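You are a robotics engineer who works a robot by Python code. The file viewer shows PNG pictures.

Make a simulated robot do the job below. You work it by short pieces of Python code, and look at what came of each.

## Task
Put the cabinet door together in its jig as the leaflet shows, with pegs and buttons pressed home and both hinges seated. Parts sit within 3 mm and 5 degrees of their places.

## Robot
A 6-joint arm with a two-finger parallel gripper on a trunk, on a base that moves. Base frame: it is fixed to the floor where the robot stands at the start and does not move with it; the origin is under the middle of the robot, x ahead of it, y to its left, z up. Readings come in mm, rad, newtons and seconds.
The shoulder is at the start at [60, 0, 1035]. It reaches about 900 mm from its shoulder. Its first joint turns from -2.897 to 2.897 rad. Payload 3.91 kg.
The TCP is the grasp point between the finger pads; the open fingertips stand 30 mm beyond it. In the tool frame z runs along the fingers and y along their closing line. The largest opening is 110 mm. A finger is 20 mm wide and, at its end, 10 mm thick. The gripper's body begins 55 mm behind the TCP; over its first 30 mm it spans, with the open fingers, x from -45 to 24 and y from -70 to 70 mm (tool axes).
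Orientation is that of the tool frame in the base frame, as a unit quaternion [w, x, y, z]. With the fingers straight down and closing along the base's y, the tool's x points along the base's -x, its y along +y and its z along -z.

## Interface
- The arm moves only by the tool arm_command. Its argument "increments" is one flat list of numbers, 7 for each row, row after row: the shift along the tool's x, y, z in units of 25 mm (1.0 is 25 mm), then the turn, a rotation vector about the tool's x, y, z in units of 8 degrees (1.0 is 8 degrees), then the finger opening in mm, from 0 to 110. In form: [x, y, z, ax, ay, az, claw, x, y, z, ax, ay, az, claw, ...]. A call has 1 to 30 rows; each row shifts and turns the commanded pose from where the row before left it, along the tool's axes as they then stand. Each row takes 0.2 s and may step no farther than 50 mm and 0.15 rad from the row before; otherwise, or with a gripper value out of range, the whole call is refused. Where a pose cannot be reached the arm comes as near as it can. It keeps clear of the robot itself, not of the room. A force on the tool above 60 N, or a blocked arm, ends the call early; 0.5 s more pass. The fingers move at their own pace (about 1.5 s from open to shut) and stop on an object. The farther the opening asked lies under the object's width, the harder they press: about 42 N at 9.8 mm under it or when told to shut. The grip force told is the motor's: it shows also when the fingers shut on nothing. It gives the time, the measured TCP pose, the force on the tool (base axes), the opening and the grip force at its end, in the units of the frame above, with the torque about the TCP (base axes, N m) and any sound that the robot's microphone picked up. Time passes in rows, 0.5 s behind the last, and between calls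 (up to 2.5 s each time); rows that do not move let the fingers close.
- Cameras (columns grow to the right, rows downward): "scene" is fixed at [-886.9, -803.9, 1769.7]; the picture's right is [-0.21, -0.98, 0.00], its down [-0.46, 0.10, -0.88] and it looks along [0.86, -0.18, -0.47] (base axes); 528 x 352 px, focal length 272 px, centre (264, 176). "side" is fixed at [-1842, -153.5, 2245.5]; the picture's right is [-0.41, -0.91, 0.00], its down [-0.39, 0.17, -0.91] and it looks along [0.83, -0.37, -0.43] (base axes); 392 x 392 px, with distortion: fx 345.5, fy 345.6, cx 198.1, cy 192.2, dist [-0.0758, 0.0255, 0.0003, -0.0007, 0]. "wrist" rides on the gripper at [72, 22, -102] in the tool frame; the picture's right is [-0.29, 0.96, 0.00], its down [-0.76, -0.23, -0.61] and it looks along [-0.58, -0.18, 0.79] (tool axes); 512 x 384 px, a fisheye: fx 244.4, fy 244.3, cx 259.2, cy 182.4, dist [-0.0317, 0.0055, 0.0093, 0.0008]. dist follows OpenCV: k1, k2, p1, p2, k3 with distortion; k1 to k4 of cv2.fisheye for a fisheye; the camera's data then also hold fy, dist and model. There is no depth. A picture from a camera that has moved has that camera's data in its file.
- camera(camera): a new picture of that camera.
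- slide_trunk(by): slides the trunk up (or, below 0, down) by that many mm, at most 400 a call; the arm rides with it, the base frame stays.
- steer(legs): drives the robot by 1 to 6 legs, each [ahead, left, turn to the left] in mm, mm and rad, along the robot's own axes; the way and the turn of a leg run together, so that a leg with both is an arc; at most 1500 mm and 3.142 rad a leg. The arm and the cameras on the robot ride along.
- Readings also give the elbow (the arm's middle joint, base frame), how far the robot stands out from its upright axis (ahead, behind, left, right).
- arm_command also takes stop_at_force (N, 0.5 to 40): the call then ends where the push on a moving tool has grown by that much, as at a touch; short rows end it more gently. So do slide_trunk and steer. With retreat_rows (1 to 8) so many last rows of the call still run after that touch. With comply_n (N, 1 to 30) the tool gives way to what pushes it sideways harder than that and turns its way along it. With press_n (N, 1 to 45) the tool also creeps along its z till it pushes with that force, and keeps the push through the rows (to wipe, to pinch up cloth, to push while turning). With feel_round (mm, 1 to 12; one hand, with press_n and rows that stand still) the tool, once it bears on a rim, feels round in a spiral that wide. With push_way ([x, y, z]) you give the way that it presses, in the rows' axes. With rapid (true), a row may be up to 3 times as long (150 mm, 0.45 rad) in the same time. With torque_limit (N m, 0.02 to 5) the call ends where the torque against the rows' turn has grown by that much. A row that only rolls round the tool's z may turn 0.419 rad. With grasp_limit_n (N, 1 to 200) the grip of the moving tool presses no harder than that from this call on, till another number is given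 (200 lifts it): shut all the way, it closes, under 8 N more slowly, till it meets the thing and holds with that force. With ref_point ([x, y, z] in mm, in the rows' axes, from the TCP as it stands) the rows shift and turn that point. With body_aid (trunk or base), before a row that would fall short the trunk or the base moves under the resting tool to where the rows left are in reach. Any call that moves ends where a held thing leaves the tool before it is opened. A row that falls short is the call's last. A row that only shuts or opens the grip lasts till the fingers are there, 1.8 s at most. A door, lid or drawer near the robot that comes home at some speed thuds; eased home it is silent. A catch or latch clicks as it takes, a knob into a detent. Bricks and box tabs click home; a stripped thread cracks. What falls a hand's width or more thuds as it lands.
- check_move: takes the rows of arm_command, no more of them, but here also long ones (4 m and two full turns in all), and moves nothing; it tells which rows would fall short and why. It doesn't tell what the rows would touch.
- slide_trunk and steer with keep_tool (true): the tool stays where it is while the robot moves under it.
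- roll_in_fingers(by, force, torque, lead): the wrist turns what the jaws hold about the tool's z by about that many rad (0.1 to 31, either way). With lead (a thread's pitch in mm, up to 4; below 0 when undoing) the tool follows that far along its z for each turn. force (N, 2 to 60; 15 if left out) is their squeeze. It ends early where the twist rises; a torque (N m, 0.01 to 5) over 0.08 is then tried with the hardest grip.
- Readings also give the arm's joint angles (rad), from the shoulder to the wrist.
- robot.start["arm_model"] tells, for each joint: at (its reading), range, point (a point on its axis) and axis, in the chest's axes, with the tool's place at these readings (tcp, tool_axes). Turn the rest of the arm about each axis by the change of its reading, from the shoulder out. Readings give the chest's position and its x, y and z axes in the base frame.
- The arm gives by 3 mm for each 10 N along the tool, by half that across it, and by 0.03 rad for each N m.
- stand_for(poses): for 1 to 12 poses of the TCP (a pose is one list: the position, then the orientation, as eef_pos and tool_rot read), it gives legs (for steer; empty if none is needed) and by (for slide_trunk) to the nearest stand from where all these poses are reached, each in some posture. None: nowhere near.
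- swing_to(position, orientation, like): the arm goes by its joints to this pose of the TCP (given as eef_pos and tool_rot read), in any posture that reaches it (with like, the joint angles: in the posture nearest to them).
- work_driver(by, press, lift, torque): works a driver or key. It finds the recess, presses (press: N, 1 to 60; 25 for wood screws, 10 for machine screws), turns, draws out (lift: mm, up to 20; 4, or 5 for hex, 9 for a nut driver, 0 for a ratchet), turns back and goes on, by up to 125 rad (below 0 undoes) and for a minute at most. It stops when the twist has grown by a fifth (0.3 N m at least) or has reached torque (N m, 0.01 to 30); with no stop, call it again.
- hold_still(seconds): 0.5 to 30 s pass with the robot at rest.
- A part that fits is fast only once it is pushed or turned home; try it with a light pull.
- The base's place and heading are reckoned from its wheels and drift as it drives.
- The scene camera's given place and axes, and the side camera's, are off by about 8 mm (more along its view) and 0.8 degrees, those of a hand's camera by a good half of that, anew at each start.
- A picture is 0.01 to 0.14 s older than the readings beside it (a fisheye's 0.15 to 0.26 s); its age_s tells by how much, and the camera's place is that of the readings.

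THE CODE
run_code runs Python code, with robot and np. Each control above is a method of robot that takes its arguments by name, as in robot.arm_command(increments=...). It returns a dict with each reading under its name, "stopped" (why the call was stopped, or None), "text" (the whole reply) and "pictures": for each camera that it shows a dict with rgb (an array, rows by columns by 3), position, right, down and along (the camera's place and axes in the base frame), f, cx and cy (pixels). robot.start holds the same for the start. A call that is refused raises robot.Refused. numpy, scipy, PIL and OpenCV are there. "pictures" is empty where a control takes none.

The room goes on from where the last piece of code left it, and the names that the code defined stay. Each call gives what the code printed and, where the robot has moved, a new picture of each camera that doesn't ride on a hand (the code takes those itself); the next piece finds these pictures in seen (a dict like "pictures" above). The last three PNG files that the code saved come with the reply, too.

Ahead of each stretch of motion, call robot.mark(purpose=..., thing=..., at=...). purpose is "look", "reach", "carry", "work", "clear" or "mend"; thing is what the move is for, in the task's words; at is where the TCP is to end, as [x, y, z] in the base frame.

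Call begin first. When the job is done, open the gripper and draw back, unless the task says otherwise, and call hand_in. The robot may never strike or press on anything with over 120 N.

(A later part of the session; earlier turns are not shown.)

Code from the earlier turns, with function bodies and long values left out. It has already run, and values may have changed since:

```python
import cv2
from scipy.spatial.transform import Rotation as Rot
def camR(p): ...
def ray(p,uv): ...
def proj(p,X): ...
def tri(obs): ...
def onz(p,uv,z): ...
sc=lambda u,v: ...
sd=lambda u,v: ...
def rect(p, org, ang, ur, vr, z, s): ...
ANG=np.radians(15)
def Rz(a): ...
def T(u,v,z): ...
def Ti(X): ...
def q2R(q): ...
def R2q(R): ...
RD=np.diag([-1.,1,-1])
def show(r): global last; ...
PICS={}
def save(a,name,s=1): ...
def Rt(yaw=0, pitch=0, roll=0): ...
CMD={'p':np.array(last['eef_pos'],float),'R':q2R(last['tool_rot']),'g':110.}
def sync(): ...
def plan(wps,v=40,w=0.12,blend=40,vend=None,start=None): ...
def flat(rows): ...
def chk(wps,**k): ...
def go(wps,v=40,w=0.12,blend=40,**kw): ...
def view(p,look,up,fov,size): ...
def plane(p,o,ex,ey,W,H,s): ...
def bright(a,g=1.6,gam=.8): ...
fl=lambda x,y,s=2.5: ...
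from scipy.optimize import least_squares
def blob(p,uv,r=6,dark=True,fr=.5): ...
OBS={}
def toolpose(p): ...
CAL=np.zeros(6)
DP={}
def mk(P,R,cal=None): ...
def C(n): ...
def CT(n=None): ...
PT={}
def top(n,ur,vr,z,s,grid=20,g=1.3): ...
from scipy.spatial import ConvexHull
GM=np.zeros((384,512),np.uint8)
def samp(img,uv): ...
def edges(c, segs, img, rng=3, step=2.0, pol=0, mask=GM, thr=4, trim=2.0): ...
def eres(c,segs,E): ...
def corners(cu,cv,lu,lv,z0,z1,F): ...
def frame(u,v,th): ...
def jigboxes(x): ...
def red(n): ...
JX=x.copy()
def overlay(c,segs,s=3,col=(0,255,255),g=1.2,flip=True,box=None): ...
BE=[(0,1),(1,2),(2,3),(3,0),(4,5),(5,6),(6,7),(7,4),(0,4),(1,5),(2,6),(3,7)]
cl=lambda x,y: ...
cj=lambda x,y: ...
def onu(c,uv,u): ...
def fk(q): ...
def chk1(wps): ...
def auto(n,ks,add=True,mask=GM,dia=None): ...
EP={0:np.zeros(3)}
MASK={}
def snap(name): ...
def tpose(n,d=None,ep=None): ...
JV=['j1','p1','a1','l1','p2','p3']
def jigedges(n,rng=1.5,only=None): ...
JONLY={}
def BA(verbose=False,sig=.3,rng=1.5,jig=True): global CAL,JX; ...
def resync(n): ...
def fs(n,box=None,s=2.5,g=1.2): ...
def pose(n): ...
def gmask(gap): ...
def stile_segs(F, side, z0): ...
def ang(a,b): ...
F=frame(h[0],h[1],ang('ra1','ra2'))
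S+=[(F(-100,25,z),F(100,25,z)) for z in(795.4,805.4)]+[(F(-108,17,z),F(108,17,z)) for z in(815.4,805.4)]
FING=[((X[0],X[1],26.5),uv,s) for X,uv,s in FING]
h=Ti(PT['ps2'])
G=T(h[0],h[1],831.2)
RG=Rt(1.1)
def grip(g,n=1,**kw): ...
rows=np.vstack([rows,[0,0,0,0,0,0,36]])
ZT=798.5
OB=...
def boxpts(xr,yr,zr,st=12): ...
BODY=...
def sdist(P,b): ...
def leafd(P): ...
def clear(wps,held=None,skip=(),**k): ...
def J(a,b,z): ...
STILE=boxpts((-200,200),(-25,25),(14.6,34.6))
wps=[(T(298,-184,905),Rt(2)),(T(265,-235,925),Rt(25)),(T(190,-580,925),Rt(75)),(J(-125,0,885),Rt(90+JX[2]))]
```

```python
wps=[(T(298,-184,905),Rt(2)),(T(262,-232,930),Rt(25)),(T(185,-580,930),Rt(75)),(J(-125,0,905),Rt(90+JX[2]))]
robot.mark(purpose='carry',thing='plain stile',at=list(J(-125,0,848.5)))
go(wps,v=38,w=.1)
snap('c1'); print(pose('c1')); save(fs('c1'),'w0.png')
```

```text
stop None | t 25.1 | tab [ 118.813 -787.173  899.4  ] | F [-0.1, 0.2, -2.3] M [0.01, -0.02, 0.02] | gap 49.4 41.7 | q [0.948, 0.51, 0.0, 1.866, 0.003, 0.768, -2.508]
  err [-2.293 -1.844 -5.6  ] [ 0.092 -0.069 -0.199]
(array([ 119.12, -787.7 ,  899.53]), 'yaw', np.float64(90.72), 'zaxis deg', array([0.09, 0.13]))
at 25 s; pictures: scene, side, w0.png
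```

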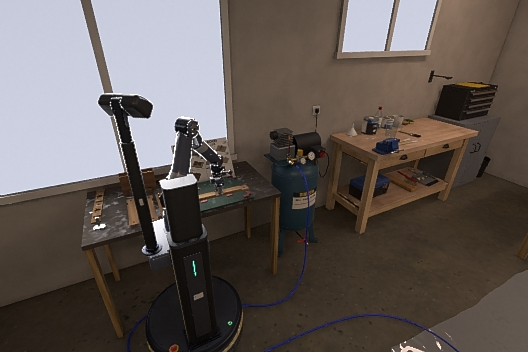

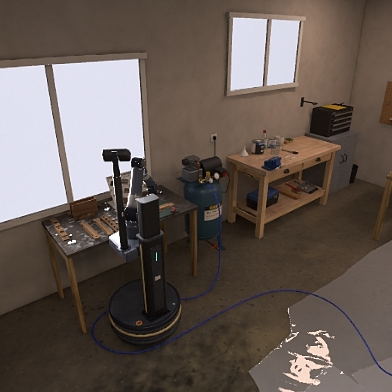

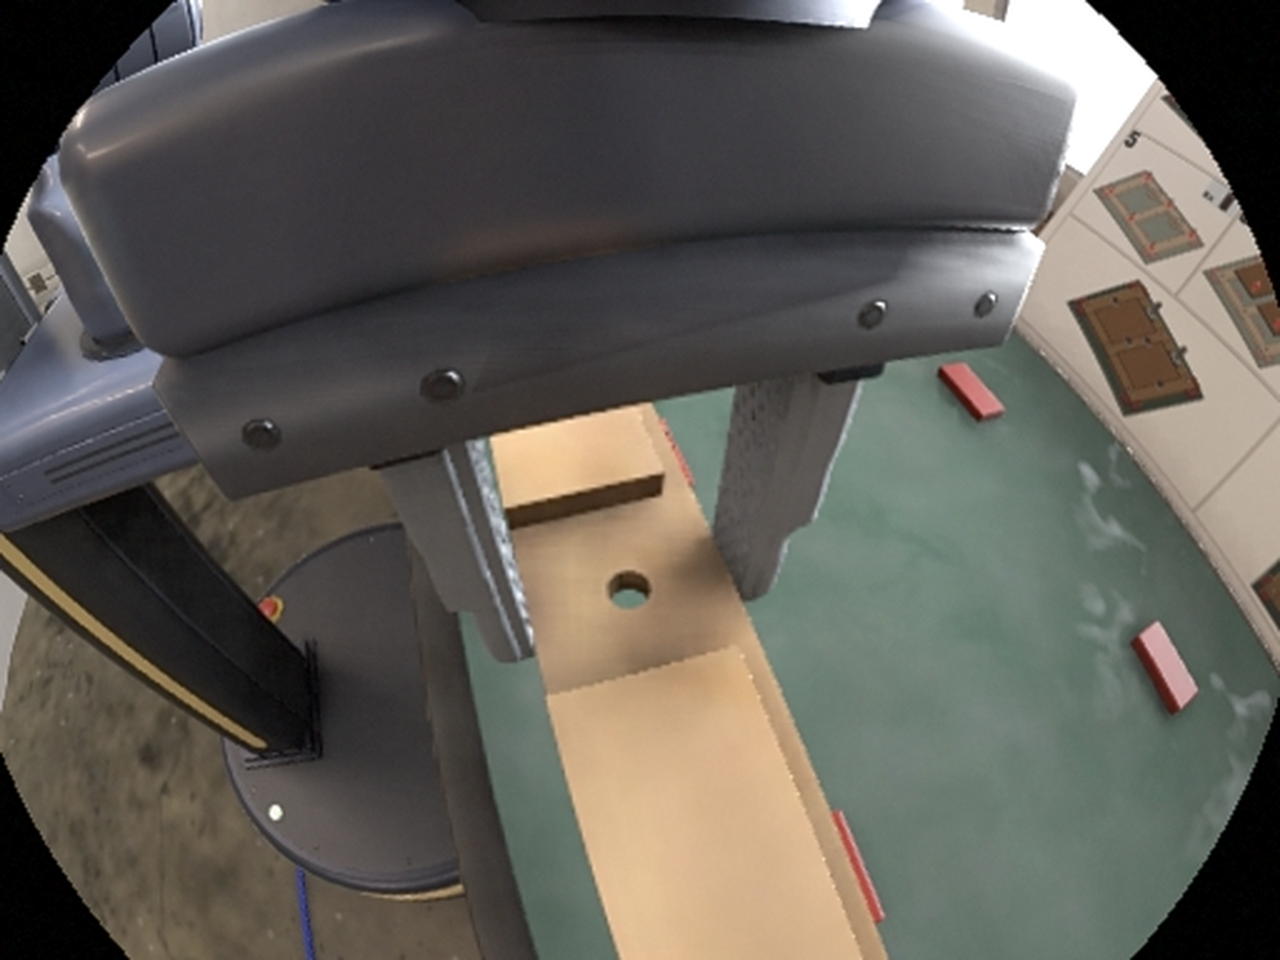

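```python
def hullmask(m,X,c=None,grow=2):
    c=c or CT(); X=np.array(X,float); k=((X-c['position'])@c['along'])>-20; uv=proj(c,X[k]); t=np.zeros_like(m)
    for q in uv:
        if abs(q).max()<2000: cv2.circle(t,tuple(q.round().astype(int).tolist()),1,1,-1)
    t=cv2.morphologyEx(t,cv2.MORPH_CLOSE,np.ones((9,9),np.uint8)); t=cv2.dilate(t,np.ones((2*grow-1,2*grow-1),np.uint8)); return m|t
def gray(n): return PICS[n]['rgb'].astype(float)@[.4,.4,.2]
def TF(x):  # part frame in tool frame: a=-x (outward), b=+y, z up=-z
    R=RD@Rot.from_rotvec(np.radians(x[3:6])).as_matrix(); return lambda a,b,z:np.array(x[:3])+R@np.array([a,b,z],float)
def fit(c,img,segf,x0,free,mask,rngs=(3,2,1.2),prior=None,thr=3,pol=0):
    x=np.array(x0,float); free=list(free)
    for rng in rngs:
        E=edges(c,segf(x),img,rng,2.,pol=pol,mask=mask,thr=thr)
        def f(y):
            z=x.copy();z[free]=y; r=eres(c,segf(z),E)/.3
            return r if prior is None else np.r_[r,(z-np.array(x0))[free]/np.array(prior)[free]]
        s=least_squares(f,x[free],loss='cauchy',f_scale=1.); x[free]=s.x
    sd=np.sqrt(np.diag(np.linalg.pinv(s.jac.T@s.jac))); r=eres(c,segf(x),E)
    print('fit',x.round(2),'sd',sd.round(2),'n',len(E),'med',np.median(abs(r)).round(2),{int(i):(int((E[:,0]==i).sum()),round(float(np.median(r[E[:,0]==i])),2)) for i in np.unique(E[:,0])})
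    return x
def held_stile(x,side=-1):
    F=TF(x);o=-side*25;i=side*25;r=side*17;n=25.75
    L=[((-150,o,20),(-n,o,20)),((-150,r,20),(-n,r,20)),((-150,i,10),(-15,i,10)),((12,i,10),(100,i,10)),((n,o,20),(100,o,20)),((n,r,20),(100,r,20)),((-n,o,20),(-n,r,20)),((n,o,20),(n,r,20)),((n,o,10),(n,r,10))]
    return [(F(*a),F(*b)) for a,b in L]
m=gmask(49.4)
xs={}
for n in('g2','c1'):
    x=fit(CT(n),gray(n),held_stile,[0,0,34.5,0,0,0],range(6),m,prior=[3,1,2,.5,1,.5]); xs[n]=x
    u,_=blob(PICS[n],proj(CT(),TF(x)(0,0,10))[0],13,fr=.7); print('hole',onz(CT(),u,x[2]-10))
HS=xs['c1']
MASK['c1']=hullmask(m,[TF(HS)(*q) for q in boxpts((-120,150),(-25,25),(0,10),2)]+[TF(HS)(*q) for q in boxpts((-120,150),(-17,25),(10,20),2)],grow=1)
I,E=jigedges('c1',4); B=np.array(jigboxes(JX)); A=B[I[:,0],I[:,1]];Y=A+(B[I[:,0],I[:,2]]-A)*E[:,1:2]; r=((proj(C('c1'),Y)-E[:,2:4])*E[:,4:6]).sum(1)
print({tuple(k):(int((I==k).all(1).sum()),round(float(np.median(r[(I==k).all(1)])),2)) for k in np.unique(I,axis=0).tolist()})
c=C('c1');P,R=tpose('c1')
sg=[(b[i],b[j]) for b in jigboxes(JX) for i,j in BE]+[(P+R@a,P+R@b) for a,b in held_stile(HS)]
save(overlay(c,sg,5,box=(10,0,330,260)),'w0.png')
```

```text
fit [-0.61 -1.31 35.57 -0.95  1.05 -0.4 ] sd [0.06 0.04 0.09 0.12 0.07 0.03] n 311 med 0.08 {0: (52, 0.04), 1: (64, -0.01), 2: (72, -0.01), 3: (16, -0.03), 5: (7, -0.03), 6: (37, 0.04), 7: (32, -0.09), 8: (31, 0.04)}
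hole [[-0.969 -0.985 25.574]]
fit [-0.76 -1.28 35.49 -1.06  0.83 -0.29] sd [0.06 0.05 0.1  0.14 0.07 0.04] n 312 med 0.13 {0: (52, 0.0), 1: (64, 0.02), 2: (71, -0.03), 3: (16, 0.03), 5: (7, -0.27), 6: (39, 0.02), 7: (32, -0.34), 8: (31, 0.23)}
hole [[-2.222 -1.659 25.488]]
{(8, 0, 3): (12, -0.9), (8, 5, 4): (4, -0.84), (8, 6, 5): (1, 2.31), (8, 7, 6): (4, 2.49), (11, 0, 3): (9, -0.69), (11, 1, 0): (3, -1.58), (11, 6, 5): (8, 1.31)}
at 25 s; pictures: w0.png
```

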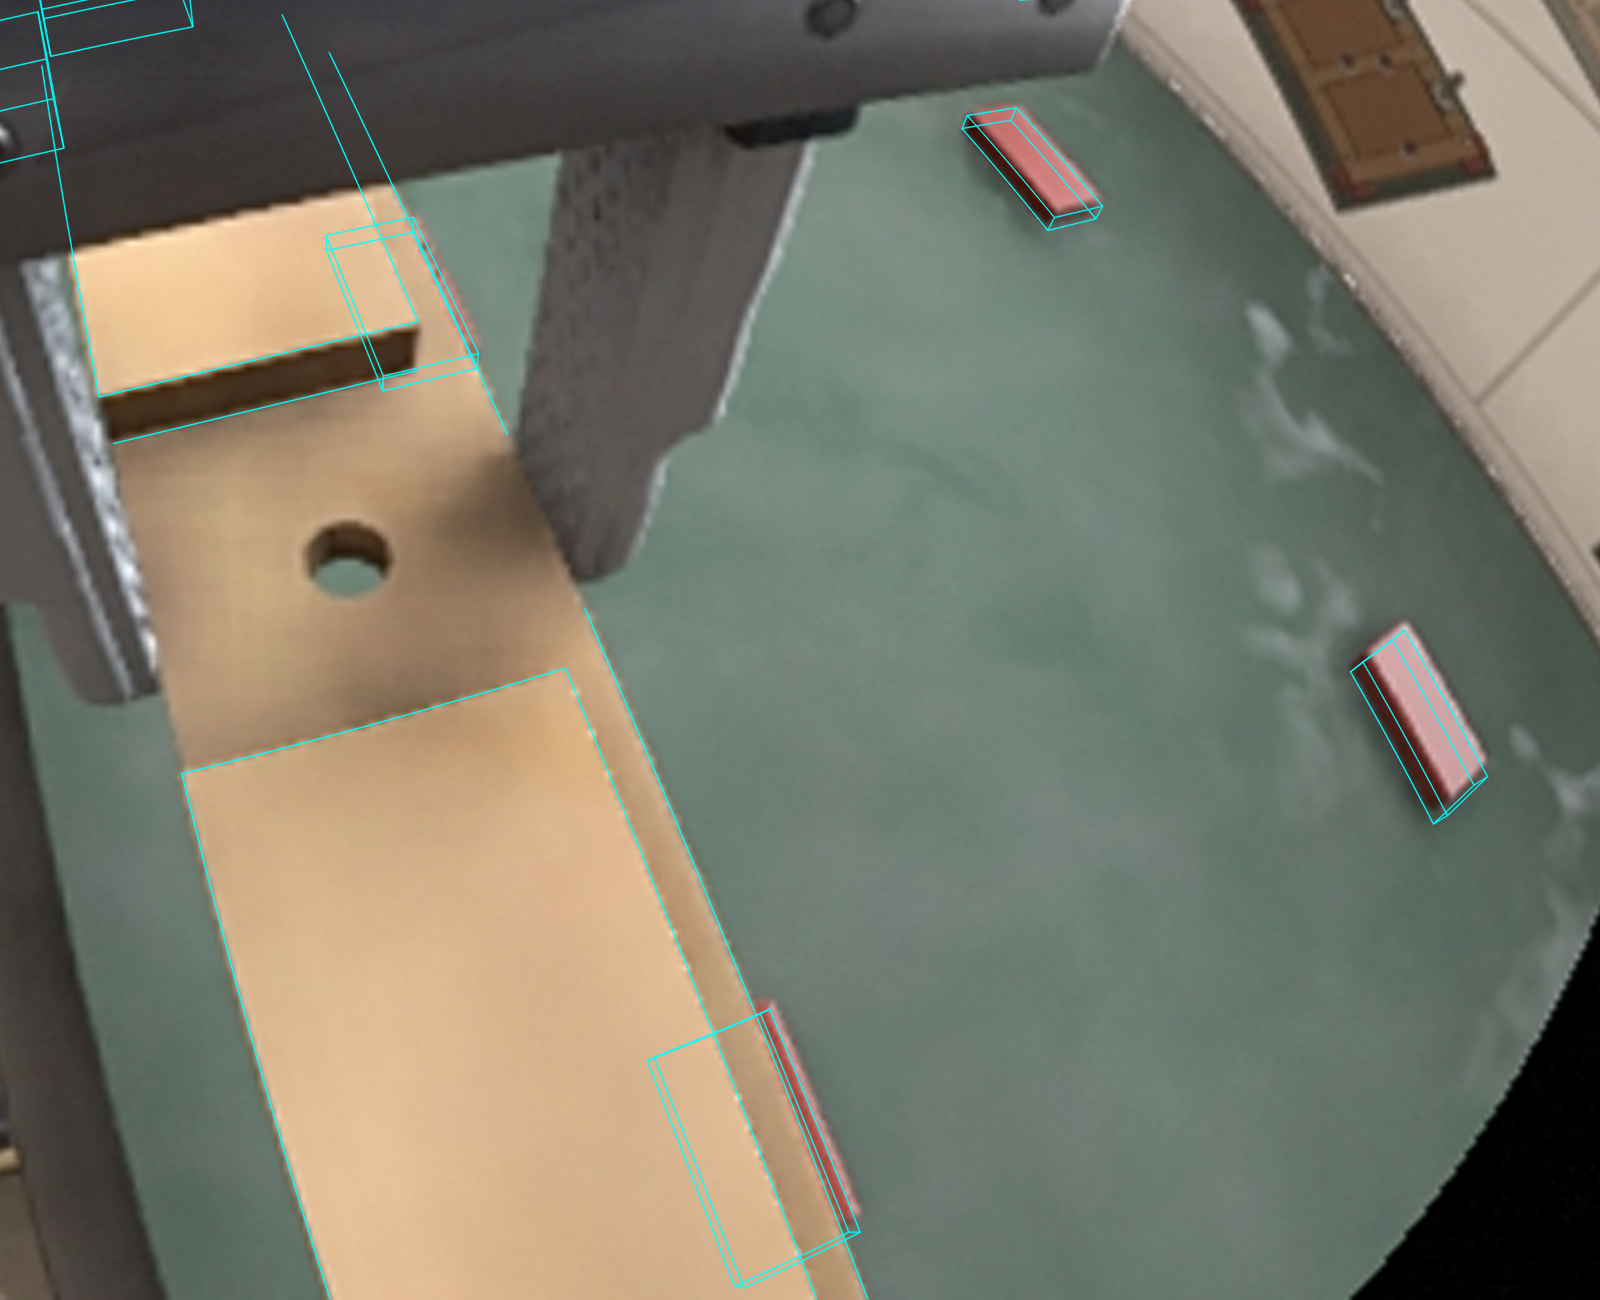

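```python
def crop(n,uv,w=24,s=9,ch=None):
    a=PICS[n]['rgb']; x,y=int(uv[0]),int(uv[1]); a=np.pad(a,((40,40),(40,40),(0,0)))[y+40-w:y+40+w,x+40-w:x+40+w]
    return cv2.resize(bright(a,1.2),None,fx=s,fy=s,interpolation=cv2.INTER_NEAREST)
B=np.array(jigboxes(JX))
rowsI=[np.hstack([crop(n,proj(C(n),B[b].mean(0))[0]) for b in bs]) for n,bs in(('j1',(2,5,8,11)),('c1',(2,5,8,11)))]
save(np.vstack(rowsI),'w0.png')
```

```text
at 25 s; pictures: w0.png
```

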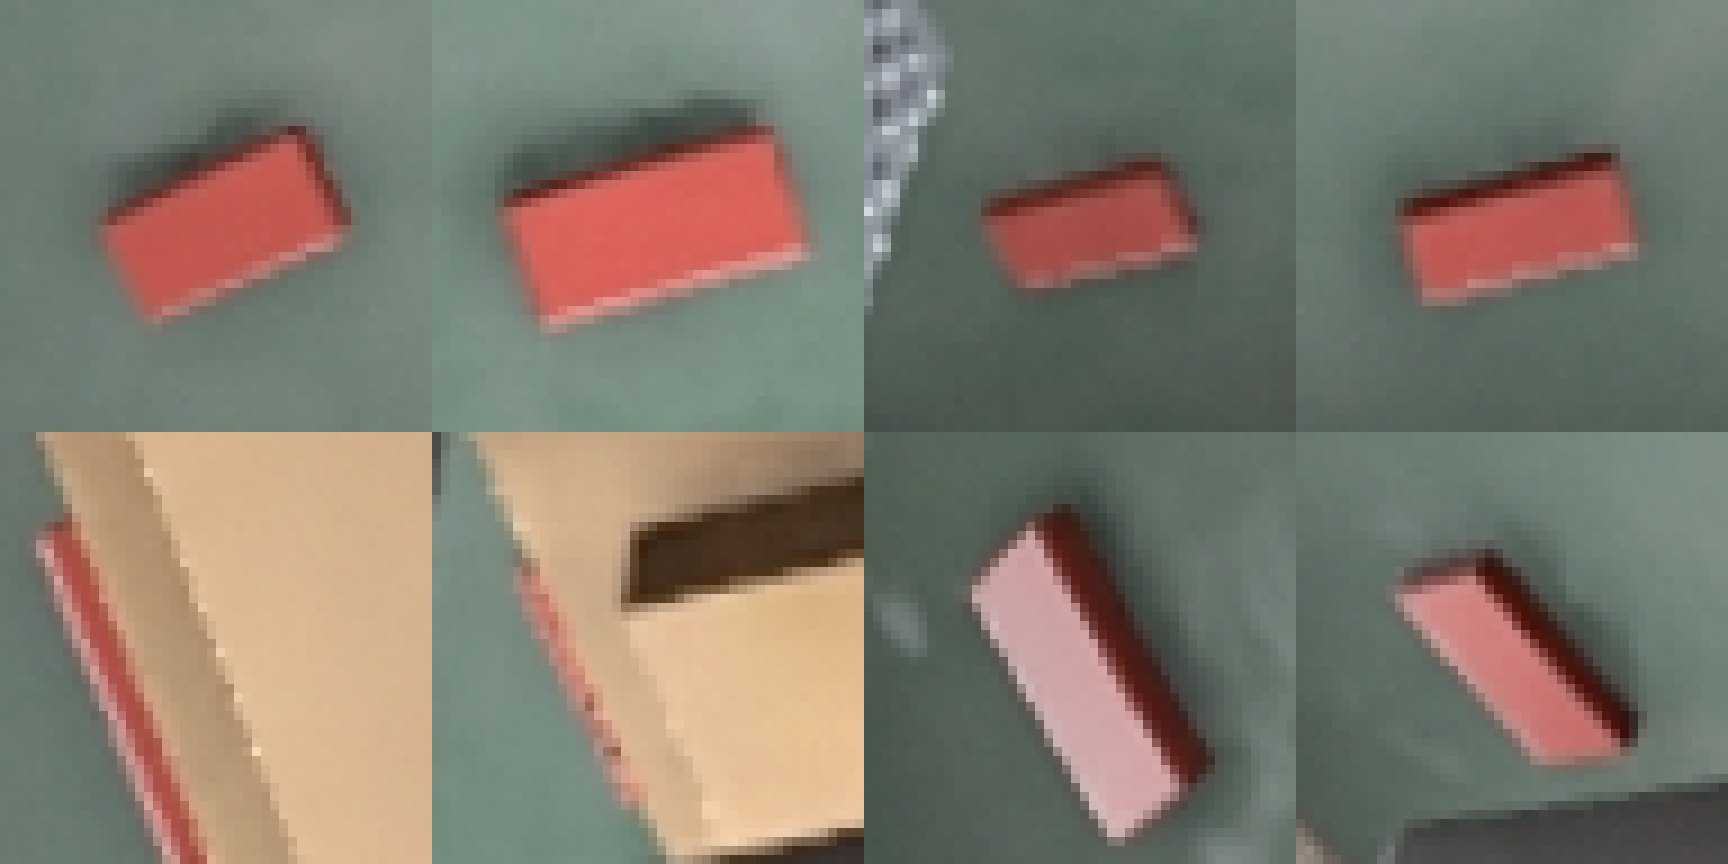

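```python
def jigedges(n,rng=1.5,only=None):
    c=C(n);ids=[];B=jigboxes(JX)
    for bi,b in enumerate(B):
        if only is not None and bi not in only: continue
        h=4+ConvexHull(proj(c,b[4:])).vertices; ids+=[(bi,h[k],h[(k+1)%4]) for k in range(4)]
    E=edges(c,[(B[b][i],B[b][j]) for b,i,j in ids],PICS[n]['rgb'][...,0].astype(float),rng,2.,pol=1,thr=8,trim=1.8,mask=MASK.get(n,GM))
    return np.array(ids)[E[:,0].astype(int)],E
def jres(n,rng=1.5):
    I,E=jigedges(n,rng,JONLY.get(n)); B=np.array(jigboxes(JX)); A=B[I[:,0],I[:,1]];Y=A+(B[I[:,0],I[:,2]]-A)*E[:,1:2]; r=((proj(C(n),Y)-E[:,2:4])*E[:,4:6]).sum(1)
    print(n,{tuple(k):(int((I==k).all(1).sum()),round(float(np.median(r[(I==k).all(1)])),2)) for k in np.unique(I,axis=0).tolist()})
import inspect
JZ0=JX[3]
def BA(verbose=False,sig=.3,rng=1.5,js=.7,ps=.6):
    global CAL,JX
    ks=[k for k in OBS if len(OBS[k])>1]; ns=sorted({n for k in ks for n in OBS[k]}|set(JV)); es=sorted(EP)
    X0=np.array([tri([(C(n),uv) for n,uv in OBS[k].items()])[0] for k in ks])
    idx={n:[i for i,k in enumerate(ks) if n in OBS[k]] for n in ns}; uvs={n:np.array([OBS[ks[i]][n] for i in idx[n]]) for n in ns}
    JE={n:jigedges(n,rng,JONLY.get(n)) for n in JV}
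    o1=6+16;o2=o1+3*len(es);o3=o2+6*len(ns)
    def f(x):
        cal=x[:6];B=np.array(jigboxes(x[6:o1]));ep=dict(zip(es,x[o1:o2].reshape(-1,3)));d=x[o2:o3].reshape(-1,6);X=x[o3:].reshape(-1,3);r=[[x[9]-JZ0]]
        for j,n in enumerate(ns):
            c=mk(*tpose(n,d[j],ep),cal)
            if idx[n]: r.append(((proj(c,X[idx[n]])-uvs[n])/sig).ravel())
            if n in JE and len(JE[n][1]):
                I,E=JE[n];A=B[I[:,0],I[:,1]];Y=A+(B[I[:,0],I[:,2]]-A)*E[:,1:2]
                r.append(((proj(c,Y)-E[:,2:4])*E[:,4:6]).sum(1)/js)
        r.append((d/np.array([ps,ps,ps,.06,.06,.06])).ravel()); r.append(cal/np.array([4,4,4,.5,.5,.5])); r.append((x[o1:o2].reshape(-1,3)/[3,3,.3]).ravel())
        c=mk(np.zeros(3),np.eye(3),cal)
        for Xf,uv,s in FING: r.append((proj(c,Xf)[0]-uv)/s)
        return np.concatenate(r)
    s=least_squares(f,np.r_[CAL,JX,np.ravel([EP[e] for e in es]),np.ravel([DP.get(n,np.zeros(6)) for n in ns]),X0.ravel()],loss='soft_l1',f_scale=1.5,max_nfev=25)
    CAL=s.x[:6];JX=s.x[6:o1]; sd=np.sqrt(np.diag(np.linalg.inv(s.jac.T@s.jac)))
    for j,e in enumerate(es): EP[e]=s.x[o1+3*j:o1+3*j+3]
    for j,n in enumerate(ns): DP[n]=s.x[o2+6*j:o2+6*j+6]
    for k,X in zip(ks,s.x[o3:].reshape(-1,3)): PT[k]=X
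    print('cal',CAL,'sd',sd[:6],'cost',round(s.cost),len(s.fun)-len(s.x)); print('jig',JX.round(2),'sd',sd[6:10]); print('ep',EP)
    print({n:DP[n].round(2).tolist() for n in ns})
    if verbose:
        for k in ks: print(k,Ti(PT[k]).round(2),{n:np.round(proj(C(n),PT[k])[0]-uv,1).tolist() for n,uv in OBS[k].items()})
JV=['j1','p1','a1','l1','p2','p3','c1']
BA(rng=3); BA(rng=1.5)
for n in('c1','j1','l1'): jres(n)
```

```text
cal [-0.343 -3.052 -2.382 -0.732  0.425 -0.26 ] sd [0.471 0.38  0.706 0.064 0.06  0.06 ] cost 53 967
jig [ 248.21 -782.8     1.2   813.68   14.64    5.94  200.29  149.6    98.76   19.73   19.42   39.72   39.14   87.32  199.66  149.2 ] sd [0.756 0.616 0.089 1.   ]
ep {0: array([2.242, 1.69 , 0.138])}
{'a1': [0.53, 0.24, -0.28, 0.04, 0.0, -0.04], 'c1': [-0.19, -0.37, 0.04, 0.01, -0.0, -0.02], 'g1': [0.47, -0.03, -0.24, 0.04, 0.02, -0.01], 'j1': [-1.89, -0.28, -0.12, -0.01, 0.03, 0.07], 'l1': [0.53, 0.42, 0.05, 0.02, -0.02, 0.01], 'p1': [-0.46, 0.16, -0.4, -0.06, -0.01, 0.03], 'p2': [0.43, -0.5, 0.33, -0.05, -0.02, -0.08], 'p3': [-0.33, 0.33, 0.76, 0.02, 0.01, 0.05]}
cal [-0.281 -3.029 -2.419 -0.741  0.44  -0.257] sd [0.463 0.388 0.714 0.061 0.058 0.059] cost 48 1017
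jig [ 248.18 -782.55    1.18  813.68   14.69    5.93  200.22  149.64   98.78   19.73   19.43   39.71   39.05   87.27  199.59  149.23] sd [0.75  0.613 0.085 1.   ]
ep {0: array([2.234, 1.785, 0.122])}
{'a1': [0.54, 0.23, -0.37, 0.04, 0.0, -0.05], 'c1': [-0.25, -0.49, 0.14, 0.01, 0.0, -0.0], 'g1': [0.53, 0.03, -0.18, 0.04, 0.02, -0.02], 'j1': [-1.88, -0.24, -0.21, -0.01, 0.04, 0.06], 'l1': [0.54, 0.5, 0.03, 0.02, -0.02, 0.01], 'p1': [-0.44, 0.12, -0.43, -0.06, -0.0, 0.03], 'p2': [0.39, -0.56, 0.36, -0.05, -0.02, -0.08], 'p3': [-0.31, 0.36, 0.8, 0.01, 0.0, 0.04]}
c1 {(2, 5, 4): (2, -0.81), (2, 7, 6): (2, -0.07), (8, 4, 7): (16, -0.27), (8, 5, 4): (5, 0.03), (8, 6, 5): (16, -0.18), (8, 7, 6): (5, -0.08), (11, 4, 7): (11, 0.06), (11, 5, 4): (4, 0.17), (11, 6, 5): (11, -0.04)}
j1 {(0, 4, 7): (9, 0.13), (0, 5, 4): (5, 0.0), (0, 6, 5): (9, 0.05), (0, 7, 6): (6, -0.04), (1, 4, 7): (4, -0.08), (1, 5, 4): (11, -0.01), (1, 6, 5): (4, 0.1), (1, 7, 6): (11, 0.01), (2, 4, 7): (11, -0.05), (2, 5, 4): (6, 0.08), (2, 6, 5): (11, -0.01), (2, 7, 6): (6, 0.22), (3, 5, 4): (2, -0.1), (3, 6, 5): (7, -0.02), (4, 5, 4): (15, -0.07), (4, 6, 5): (6, -0.04), (4, 7, 6): (14, -0.17), (5, 4, 7): (15, -0.0), (5, 5, 4): (7, -0.22), (5, 6, 5): (15, -0.01), (5, 7, 6): (7, -0.21), (8, 4, 7): (10, 0.07), (8, 5, 4): (4, 0.05), (8, 6, 5): (9, 0.03), (8, 7, 6): (4, -0.15), (9, 4, 7): (10, -0.08), (9, 5, 4): (1, 0.01), (9, 7, 6): (2, -0.36), (10, 6, 5): (1, -0.14), (11, 4, 7): (12, 0.03), (11, 5, 4): (4, 0.22), (11, 6, 5): (11, 0.15), (11, 7, 6): (4, -0.1)}
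l1 {(6, 4, 7): (10, 0.13), (6, 5, 4): (4, 0.04), (6, 6, 5): (10, 0.02), (6, 7, 6): (5, -0.03), (7, 4, 7): (5, 0.06), (7, 5, 4): (10, -0.05), (7, 6, 5): (5, -0.06), (7, 7, 6): (10, -0.06), (8, 4, 7): (3, 0.01), (8, 5, 4): (5, 0.13), (8, 6, 5): (13, -0.04), (9, 5, 4): (1, -0.33), (9, 6, 5): (4, 0.02)}
at 25 s; pictures: none, as the robot has not moved
```

```python
DIST=[('ps1','ps2',175),('hs1','hs2',175),('ra1','ra2',250),('m1','m2',250)]
def BA(verbose=False,sig=.3,rng=1.5,js=.7,ps=.7):
    global CAL,JX
    ks=[k for k in OBS if len(OBS[k])>1]; ns=sorted({n for k in ks for n in OBS[k]}|set(JV)); es=sorted(EP)
    X0=np.array([tri([(C(n),uv) for n,uv in OBS[k].items()])[0] for k in ks])
    idx={n:[i for i,k in enumerate(ks) if n in OBS[k]] for n in ns}; uvs={n:np.array([OBS[ks[i]][n] for i in idx[n]]) for n in ns}
    JE={n:jigedges(n,rng,JONLY.get(n)) for n in JV}
    o1=6+16;o2=o1+3*len(es);o3=o2+6*len(ns)
    def f(x):
        cal=x[:6];B=np.array(jigboxes(x[6:o1]));ep=dict(zip(es,x[o1:o2].reshape(-1,3)));d=x[o2:o3].reshape(-1,6);X=x[o3:].reshape(-1,3)
        u,v,th,z0,h1,h2,a,b,c,t1,t2,l1,l2,s2,ea,eb=x[6:o1]
        r=[[z0-JZ0],np.array([b+t1/2+c-t2/2-250,a-b-50,s2-87.5])/.05,[(np.linalg.norm(X[ks.index(i)]-X[ks.index(j)])-L)/.1 for i,j,L in DIST if i in ks and j in ks]]
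        for j,n in enumerate(ns):
            c=mk(*tpose(n,d[j],ep),cal)
            if idx[n]: r.append(((proj(c,X[idx[n]])-uvs[n])/sig).ravel())
            if n in JE and len(JE[n][1]):
                I,E=JE[n];A=B[I[:,0],I[:,1]];Y=A+(B[I[:,0],I[:,2]]-A)*E[:,1:2]
                r.append(((proj(c,Y)-E[:,2:4])*E[:,4:6]).sum(1)/js)
        r.append((d/np.array([ps,ps,ps,.06,.06,.06])).ravel()); r.append(cal/np.array([4,4,4,.5,.5,.5])); r.append((x[o1:o2].reshape(-1,3)/[3,3,.3]).ravel())
        c=mk(np.zeros(3),np.eye(3),cal)
        for Xf,uv,s in FING: r.append((proj(c,Xf)[0]-uv)/s)
        return np.concatenate(r)
    s=least_squares(f,np.r_[CAL,JX,np.ravel([EP[e] for e in es]),np.ravel([DP.get(n,np.zeros(6)) for n in ns]),X0.ravel()],loss='soft_l1',f_scale=1.5,max_nfev=25)
    CAL=s.x[:6];JX=s.x[6:o1]; sd=np.sqrt(np.diag(np.linalg.inv(s.jac.T@s.jac)))
    for j,e in enumerate(es): EP[e]=s.x[o1+3*j:o1+3*j+3]
    for j,n in enumerate(ns): DP[n]=s.x[o2+6*j:o2+6*j+6]
    for k,X in zip(ks,s.x[o3:].reshape(-1,3)): PT[k]=X
    print('cal',CAL,'sd',sd[:6],'cost',round(s.cost),len(s.fun)-len(s.x)); print('jig',JX.round(2),'sd',sd[6:10]); print('ep',EP)
    print({n:DP[n].round(2).tolist() for n in ns})
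    if verbose:
        for k in ks: print(k,Ti(PT[k]).round(2),{n:np.round(proj(C(n),PT[k])[0]-uv,1).tolist() for n,uv in OBS[k].items()})
BA(); jres('c1')
print({k:Ti(PT[k]).round(1).tolist() for k in('ps2','hs2','rab','m1','m2','wd1','wd2')})
for n in('g2','c1'):
    xs[n]=fit(CT(n),gray(n),held_stile,[0,0,34.5,0,0,0],range(6),gmask(49.4),prior=[3,1,2,.1,.1,.5])
def Ji(X): return (np.array(X)-J(0,0,0))@Rz(ANG+np.radians(JX[2]))
P,R=tpose('c1');F=TF(xs['c1']); print('stile ends in jig',Ji([P+R@F(a,0,0) for a in(-200,0,200)]))
```

```text
cal [ 0.104 -2.975 -2.5   -0.822  0.486 -0.224] sd [0.494 0.434 0.826 0.058 0.058 0.06 ] cost 55 1023
jig [ 248.03 -783.69    1.11  813.68   14.01    5.1   200.51  150.49   99.34   19.79   19.51   39.82   39.11   87.5   199.96  149.94] sd [0.805 0.735 0.085 1.   ]
ep {0: array([1.709, 0.906, 0.078])}
{'a1': [0.37, -0.31, -0.81, 0.02, 0.01, -0.07], 'c1': [-0.21, -1.77, -0.07, -0.0, 0.0, -0.01], 'g1': [0.64, 0.38, -0.31, 0.05, 0.02, -0.02], 'j1': [-1.89, -0.68, -0.3, -0.01, -0.01, 0.05], 'l1': [1.33, 0.36, 0.23, 0.0, -0.03, 0.01], 'p1': [-0.51, 0.28, -0.35, -0.05, 0.0, 0.04], 'p2': [0.3, 0.32, 0.75, -0.03, -0.01, -0.04], 'p3': [-0.46, 0.56, 1.24, 0.03, 0.01, 0.04]}
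c1 {(2, 5, 4): (2, -0.5), (2, 6, 5): (21, -1.54), (2, 7, 6): (2, 0.03), (8, 4, 7): (16, -0.25), (8, 5, 4): (5, 0.01), (8, 6, 5): (16, -0.21), (8, 7, 6): (5, -0.01), (11, 4, 7): (11, 0.01), (11, 5, 4): (4, 0.01), (11, 6, 5): (11, -0.01)}
{'ps2': [302.0, -183.7, 809.0], 'hs2': [423.1, -84.6, 809.3], 'rab': [237.6, -265.4, 818.9], 'm1': [102.3, -381.7, 818.8], 'm2': [352.3, -380.8, 819.3], 'wd1': [163.9, -339.8, 800.1], 'wd2': [231.6, -1078.0, 799.7]}
fit [-0.14 -0.86 34.63 -0.91  0.8  -0.39] sd [0.06 0.04 0.09 0.12 0.07 0.03] n 310 med 0.08 {0: (52, 0.04), 1: (64, -0.01), 2: (72, -0.01), 3: (16, -0.03), 5: (7, -0.03), 6: (37, 0.04), 7: (31, -0.1), 8: (31, 0.04)}
fit [-0.29 -0.82 34.53 -1.01  0.57 -0.29] sd [0.06 0.05 0.1  0.14 0.07 0.04] n 311 med 0.13 {0: (52, 0.01), 1: (64, 0.02), 2: (71, -0.03), 3: (16, 0.03), 5: (7, -0.27), 6: (39, 0.02), 7: (31, -0.37), 8: (31, 0.22)}
stile ends in jig [[-131.23  -202.778  866.475]
 [-128.792   -2.798  864.929]
 [-126.354  197.181  863.383]]
at 25 s; pictures: none, as the robot has not moved
```

```python
def held_stile(x,side=-1):
    F=TF(x);e=x[6] if len(x)>6 else 0;o=-side*(25+e);i=side*(25+e);r=side*(x[7] if len(x)>7 else 17);n=x[8] if len(x)>8 else 25.75
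    L=[((-150,o,20),(-n,o,20)),((-150,r,20),(-n,r,20)),((-150,i,10),(-15,i,10)),((12,i,10),(100,i,10)),((n,o,20),(100,o,20)),((n,r,20),(100,r,20)),((-n,o,20),(-n,r,20)),((n,o,20),(n,r,20)),((n,o,10),(n,r,10))]
    return [(F(*a),F(*b)) for a,b in L]
for n in('g2','c1'):
    xs[n]=fit(CT(n),gray(n),held_stile,[0,0,34.3,0,0,0,0,17,25.75],[0,1,5,6,7,8],gmask(49.4))
    xs[n]=fit(CT(n),gray(n),held_stile,[0,0,34.3,0,0,0,0,17,25.75],[0,1,2,4,5,7,8],gmask(49.4))
n='g1';xs[n]=fit(CT(n),gray(n),held_stile,[0,0,31.,0,0,0,0,17,25.75],[0,1,5,6,7,8],gmask(68))
print(pose('g1'),ang('ps1','ps2'),Ti(PT['ps2']))
```

```text
fit [-0.1  -0.51 34.3   0.    0.   -0.14  0.23 17.   25.4 ] sd [0.03 0.03 0.02 0.02 0.03 0.03] n 309 med 0.07 {0: (52, -0.0), 1: (63, -0.0), 2: (72, -0.01), 3: (16, 0.01), 5: (7, -0.04), 6: (37, -0.02), 7: (32, -0.01), 8: (30, 0.01)}
fit [ 0.65 -0.28 32.97  0.   -0.16 -0.09  0.   16.81 25.08] sd [0.08 0.06 0.2  0.2  0.06 0.03 0.1 ] n 308 med 0.07 {0: (52, 0.02), 1: (63, 0.0), 2: (71, -0.01), 3: (16, 0.02), 5: (7, -0.05), 6: (37, -0.03), 7: (32, -0.02), 8: (30, 0.07)}
fit [-0.21 -0.53 34.3   0.    0.   -0.12  0.23 16.96 25.46] sd [0.04 0.03 0.03 0.02 0.03 0.04] n 313 med 0.12 {0: (52, -0.0), 1: (65, 0.01), 2: (72, -0.02), 3: (16, 0.11), 5: (7, -0.22), 6: (39, -0.0), 7: (32, -0.21), 8: (30, 0.28)}
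fit [ 0.48 -0.34 33.13  0.   -0.06 -0.1   0.   16.78 25.2 ] sd [0.09 0.07 0.22 0.22 0.07 0.03 0.11] n 312 med 0.12 {0: (52, 0.0), 1: (64, 0.03), 2: (72, -0.02), 3: (16, 0.16), 5: (7, -0.24), 6: (39, 0.0), 7: (32, -0.23), 8: (30, 0.34)}
fit [ 1.43  1.49 31.    0.    0.   -0.11  0.24 16.96 25.44] sd [0.03 0.02 0.02 0.01 0.03 0.03] n 319 med 0.07 {0: (51, -0.01), 1: (64, -0.0), 2: (71, 0.0), 3: (19, -0.02), 4: (7, 0.03), 5: (7, -0.1), 6: (38, -0.01), 7: (33, -0.07), 8: (29, 0.12)}
(array([ 303.59, -185.22,  829.55]), 'yaw', np.float64(1.09), 'zaxis deg', array([0.04, 0.  ])) 1.0489321953005513 [ 302.048 -183.741  809.001]
at 25 s; pictures: none, as the robot has not moved
```

```python
def partpose(n,x):
    P,R=tpose(n); return P+R@np.array(x[:3]),R@RD@Rot.from_rotvec(np.radians(x[3:6])).as_matrix()
def toolfor(x,Pp,Rp):
    R=Rp@(RD@Rot.from_rotvec(np.radians(x[3:6])).as_matrix()).T; return Pp-R@np.array(x[:3]),R
def RJ(yaw): return Rz(ANG+np.radians(JX[2]+yaw))
def report(n,x,L):
    Pp,Rp=partpose(n,x); print('part in jig',Ji([Pp+Rp@[a,0,0] for a in(-L,0,L)]).round(2).tolist())
HS=np.array([0,-.45,33.8,0,0,-.11])
report('c1',HS,200)
resync('c1')
P,R=toolfor(HS,J(-125,0,832.5),RJ(90))
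go([(P,R)],v=14)
snap('c2'); print(pose('c2')); report('c2',HS,200); save(fs('c2'),'w0.png')
```

```text
part in jig [[-130.97, -203.08, 865.22], [-129.17, -3.09, 865.66], [-127.36, 196.9, 866.1]]
stop None | t 26.4 | tab [ 122.548 -782.894  867.8  ] | F [0.2, 0.4, -1.1] M [-0.03, -0.02, -0.02] | gap 49.4 41.8 | q [0.934, 0.586, 0.0, 1.883, 0.003, 0.675, -2.503]
  err [-0.892  3.105  1.5  ] [0.16  0.023 0.039]
(array([ 122.85, -783.22,  867.65]), 'yaw', np.float64(91.2), 'zaxis deg', array([0.06, 0.19]))
part in jig [[-124.74, -196.99, 833.2], [-124.66, 3.01, 833.85], [-124.58, 203.01, 834.51]]
at 26 s; pictures: scene, side, w0.png
```

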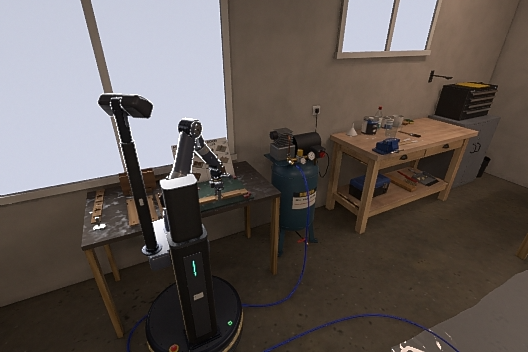

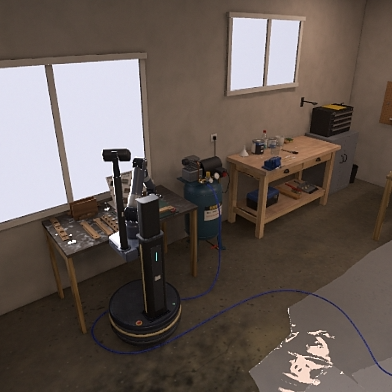

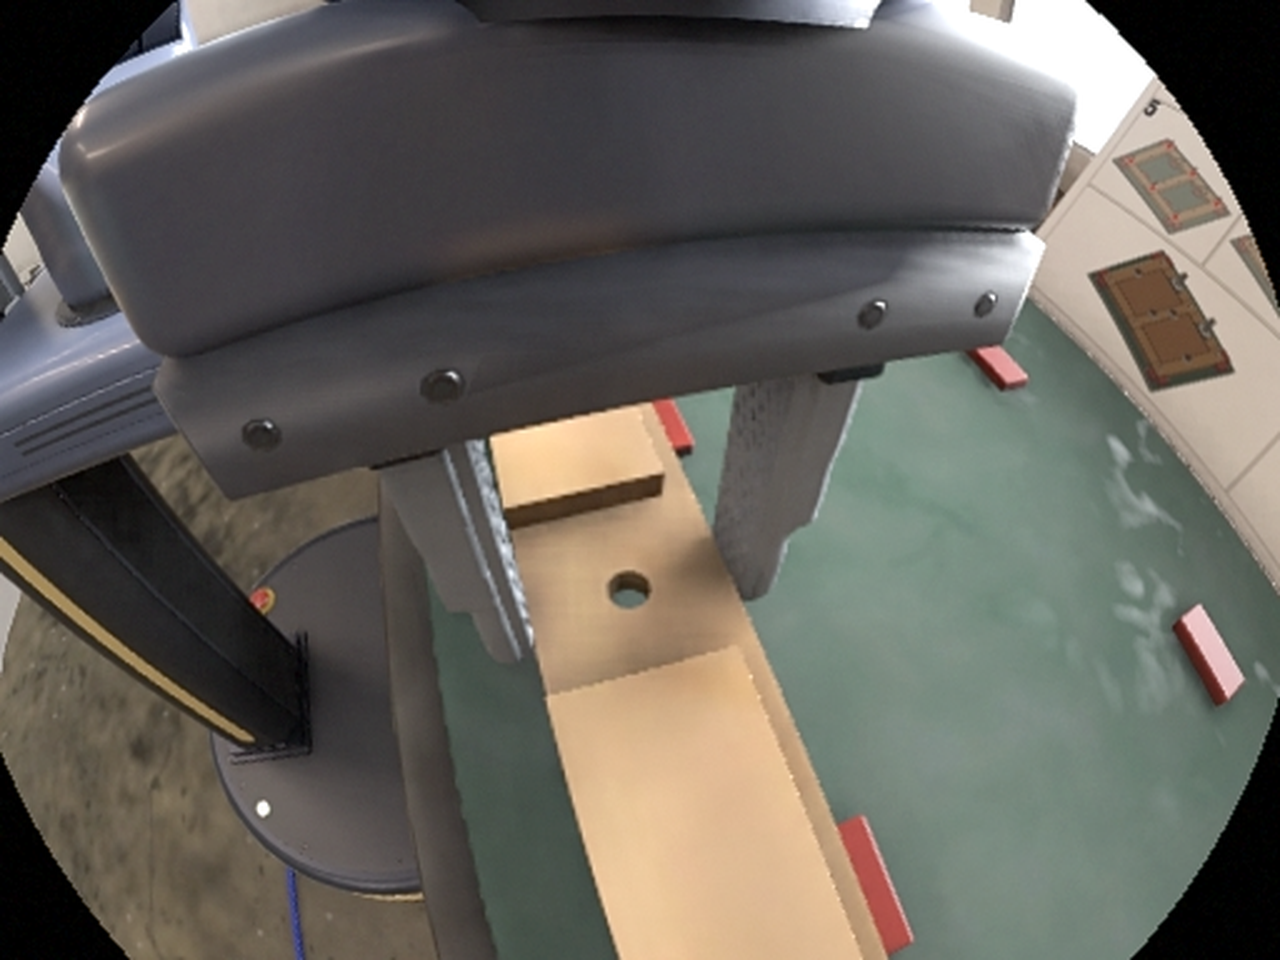

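```python
def locate(n,rngs=(3,2,1.3),pts=None,extra=None,d0=None,ps=2.,only=None):
    if d0 is not None: DP[n]=np.array(d0,float)
    d00=DP.get(n,np.zeros(6)).copy()
    for rng in rngs:
        I,E=jigedges(n,rng,only); B=np.array(jigboxes(JX)); A=B[I[:,0],I[:,1]];Y=A+(B[I[:,0],I[:,2]]-A)*E[:,1:2]
        def f(d):
            c=mk(*tpose(n,d)); return np.r_[((proj(c,Y)-E[:,2:4])*E[:,4:6]).sum(1)/.5,(d-d00)/[ps,ps,.7,.05,.05,.07]]
        s=least_squares(f,DP.get(n,np.zeros(6)),loss='soft_l1',f_scale=1.); DP[n]=s.x
    print(n,'DP',DP[n].round(2),'sd',np.sqrt(np.diag(np.linalg.inv(s.jac.T@s.jac))).round(2)); jres(n)
MASK['c2']=MASK['c1']
locate('c2',d0=[-.2,-1.7,0,0,0,0]); report('c2',HS,200)
c=C('c2');P,R=tpose('c2')
sg=[(b[i],b[j]) for b in jigboxes(JX) for i,j in BE[4:8]]
save(overlay(c,sg,6,box=(5,0,270,260)),'w0.png')
```

```text
c2 DP [ 2.04 -1.45  2.68  0.01  0.07  0.13] sd [0.13 0.18 0.44 0.05 0.09 0.06]
c2 {(2, 5, 4): (4, -0.48), (2, 6, 5): (27, -0.06), (2, 7, 6): (5, 0.01), (5, 5, 4): (3, 0.59), (5, 6, 5): (4, 0.16), (8, 4, 7): (18, -0.46), (8, 5, 4): (5, -0.22), (8, 6, 5): (17, -0.2), (8, 7, 6): (5, -0.04), (11, 4, 7): (4, -0.22), (11, 5, 4): (4, 0.55), (11, 6, 5): (5, -0.02)}
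part in jig [[-122.77, -198.93, 835.78], [-123.14, 1.06, 836.53], [-123.52, 201.06, 837.29]]
at 26 s; pictures: w0.png
```

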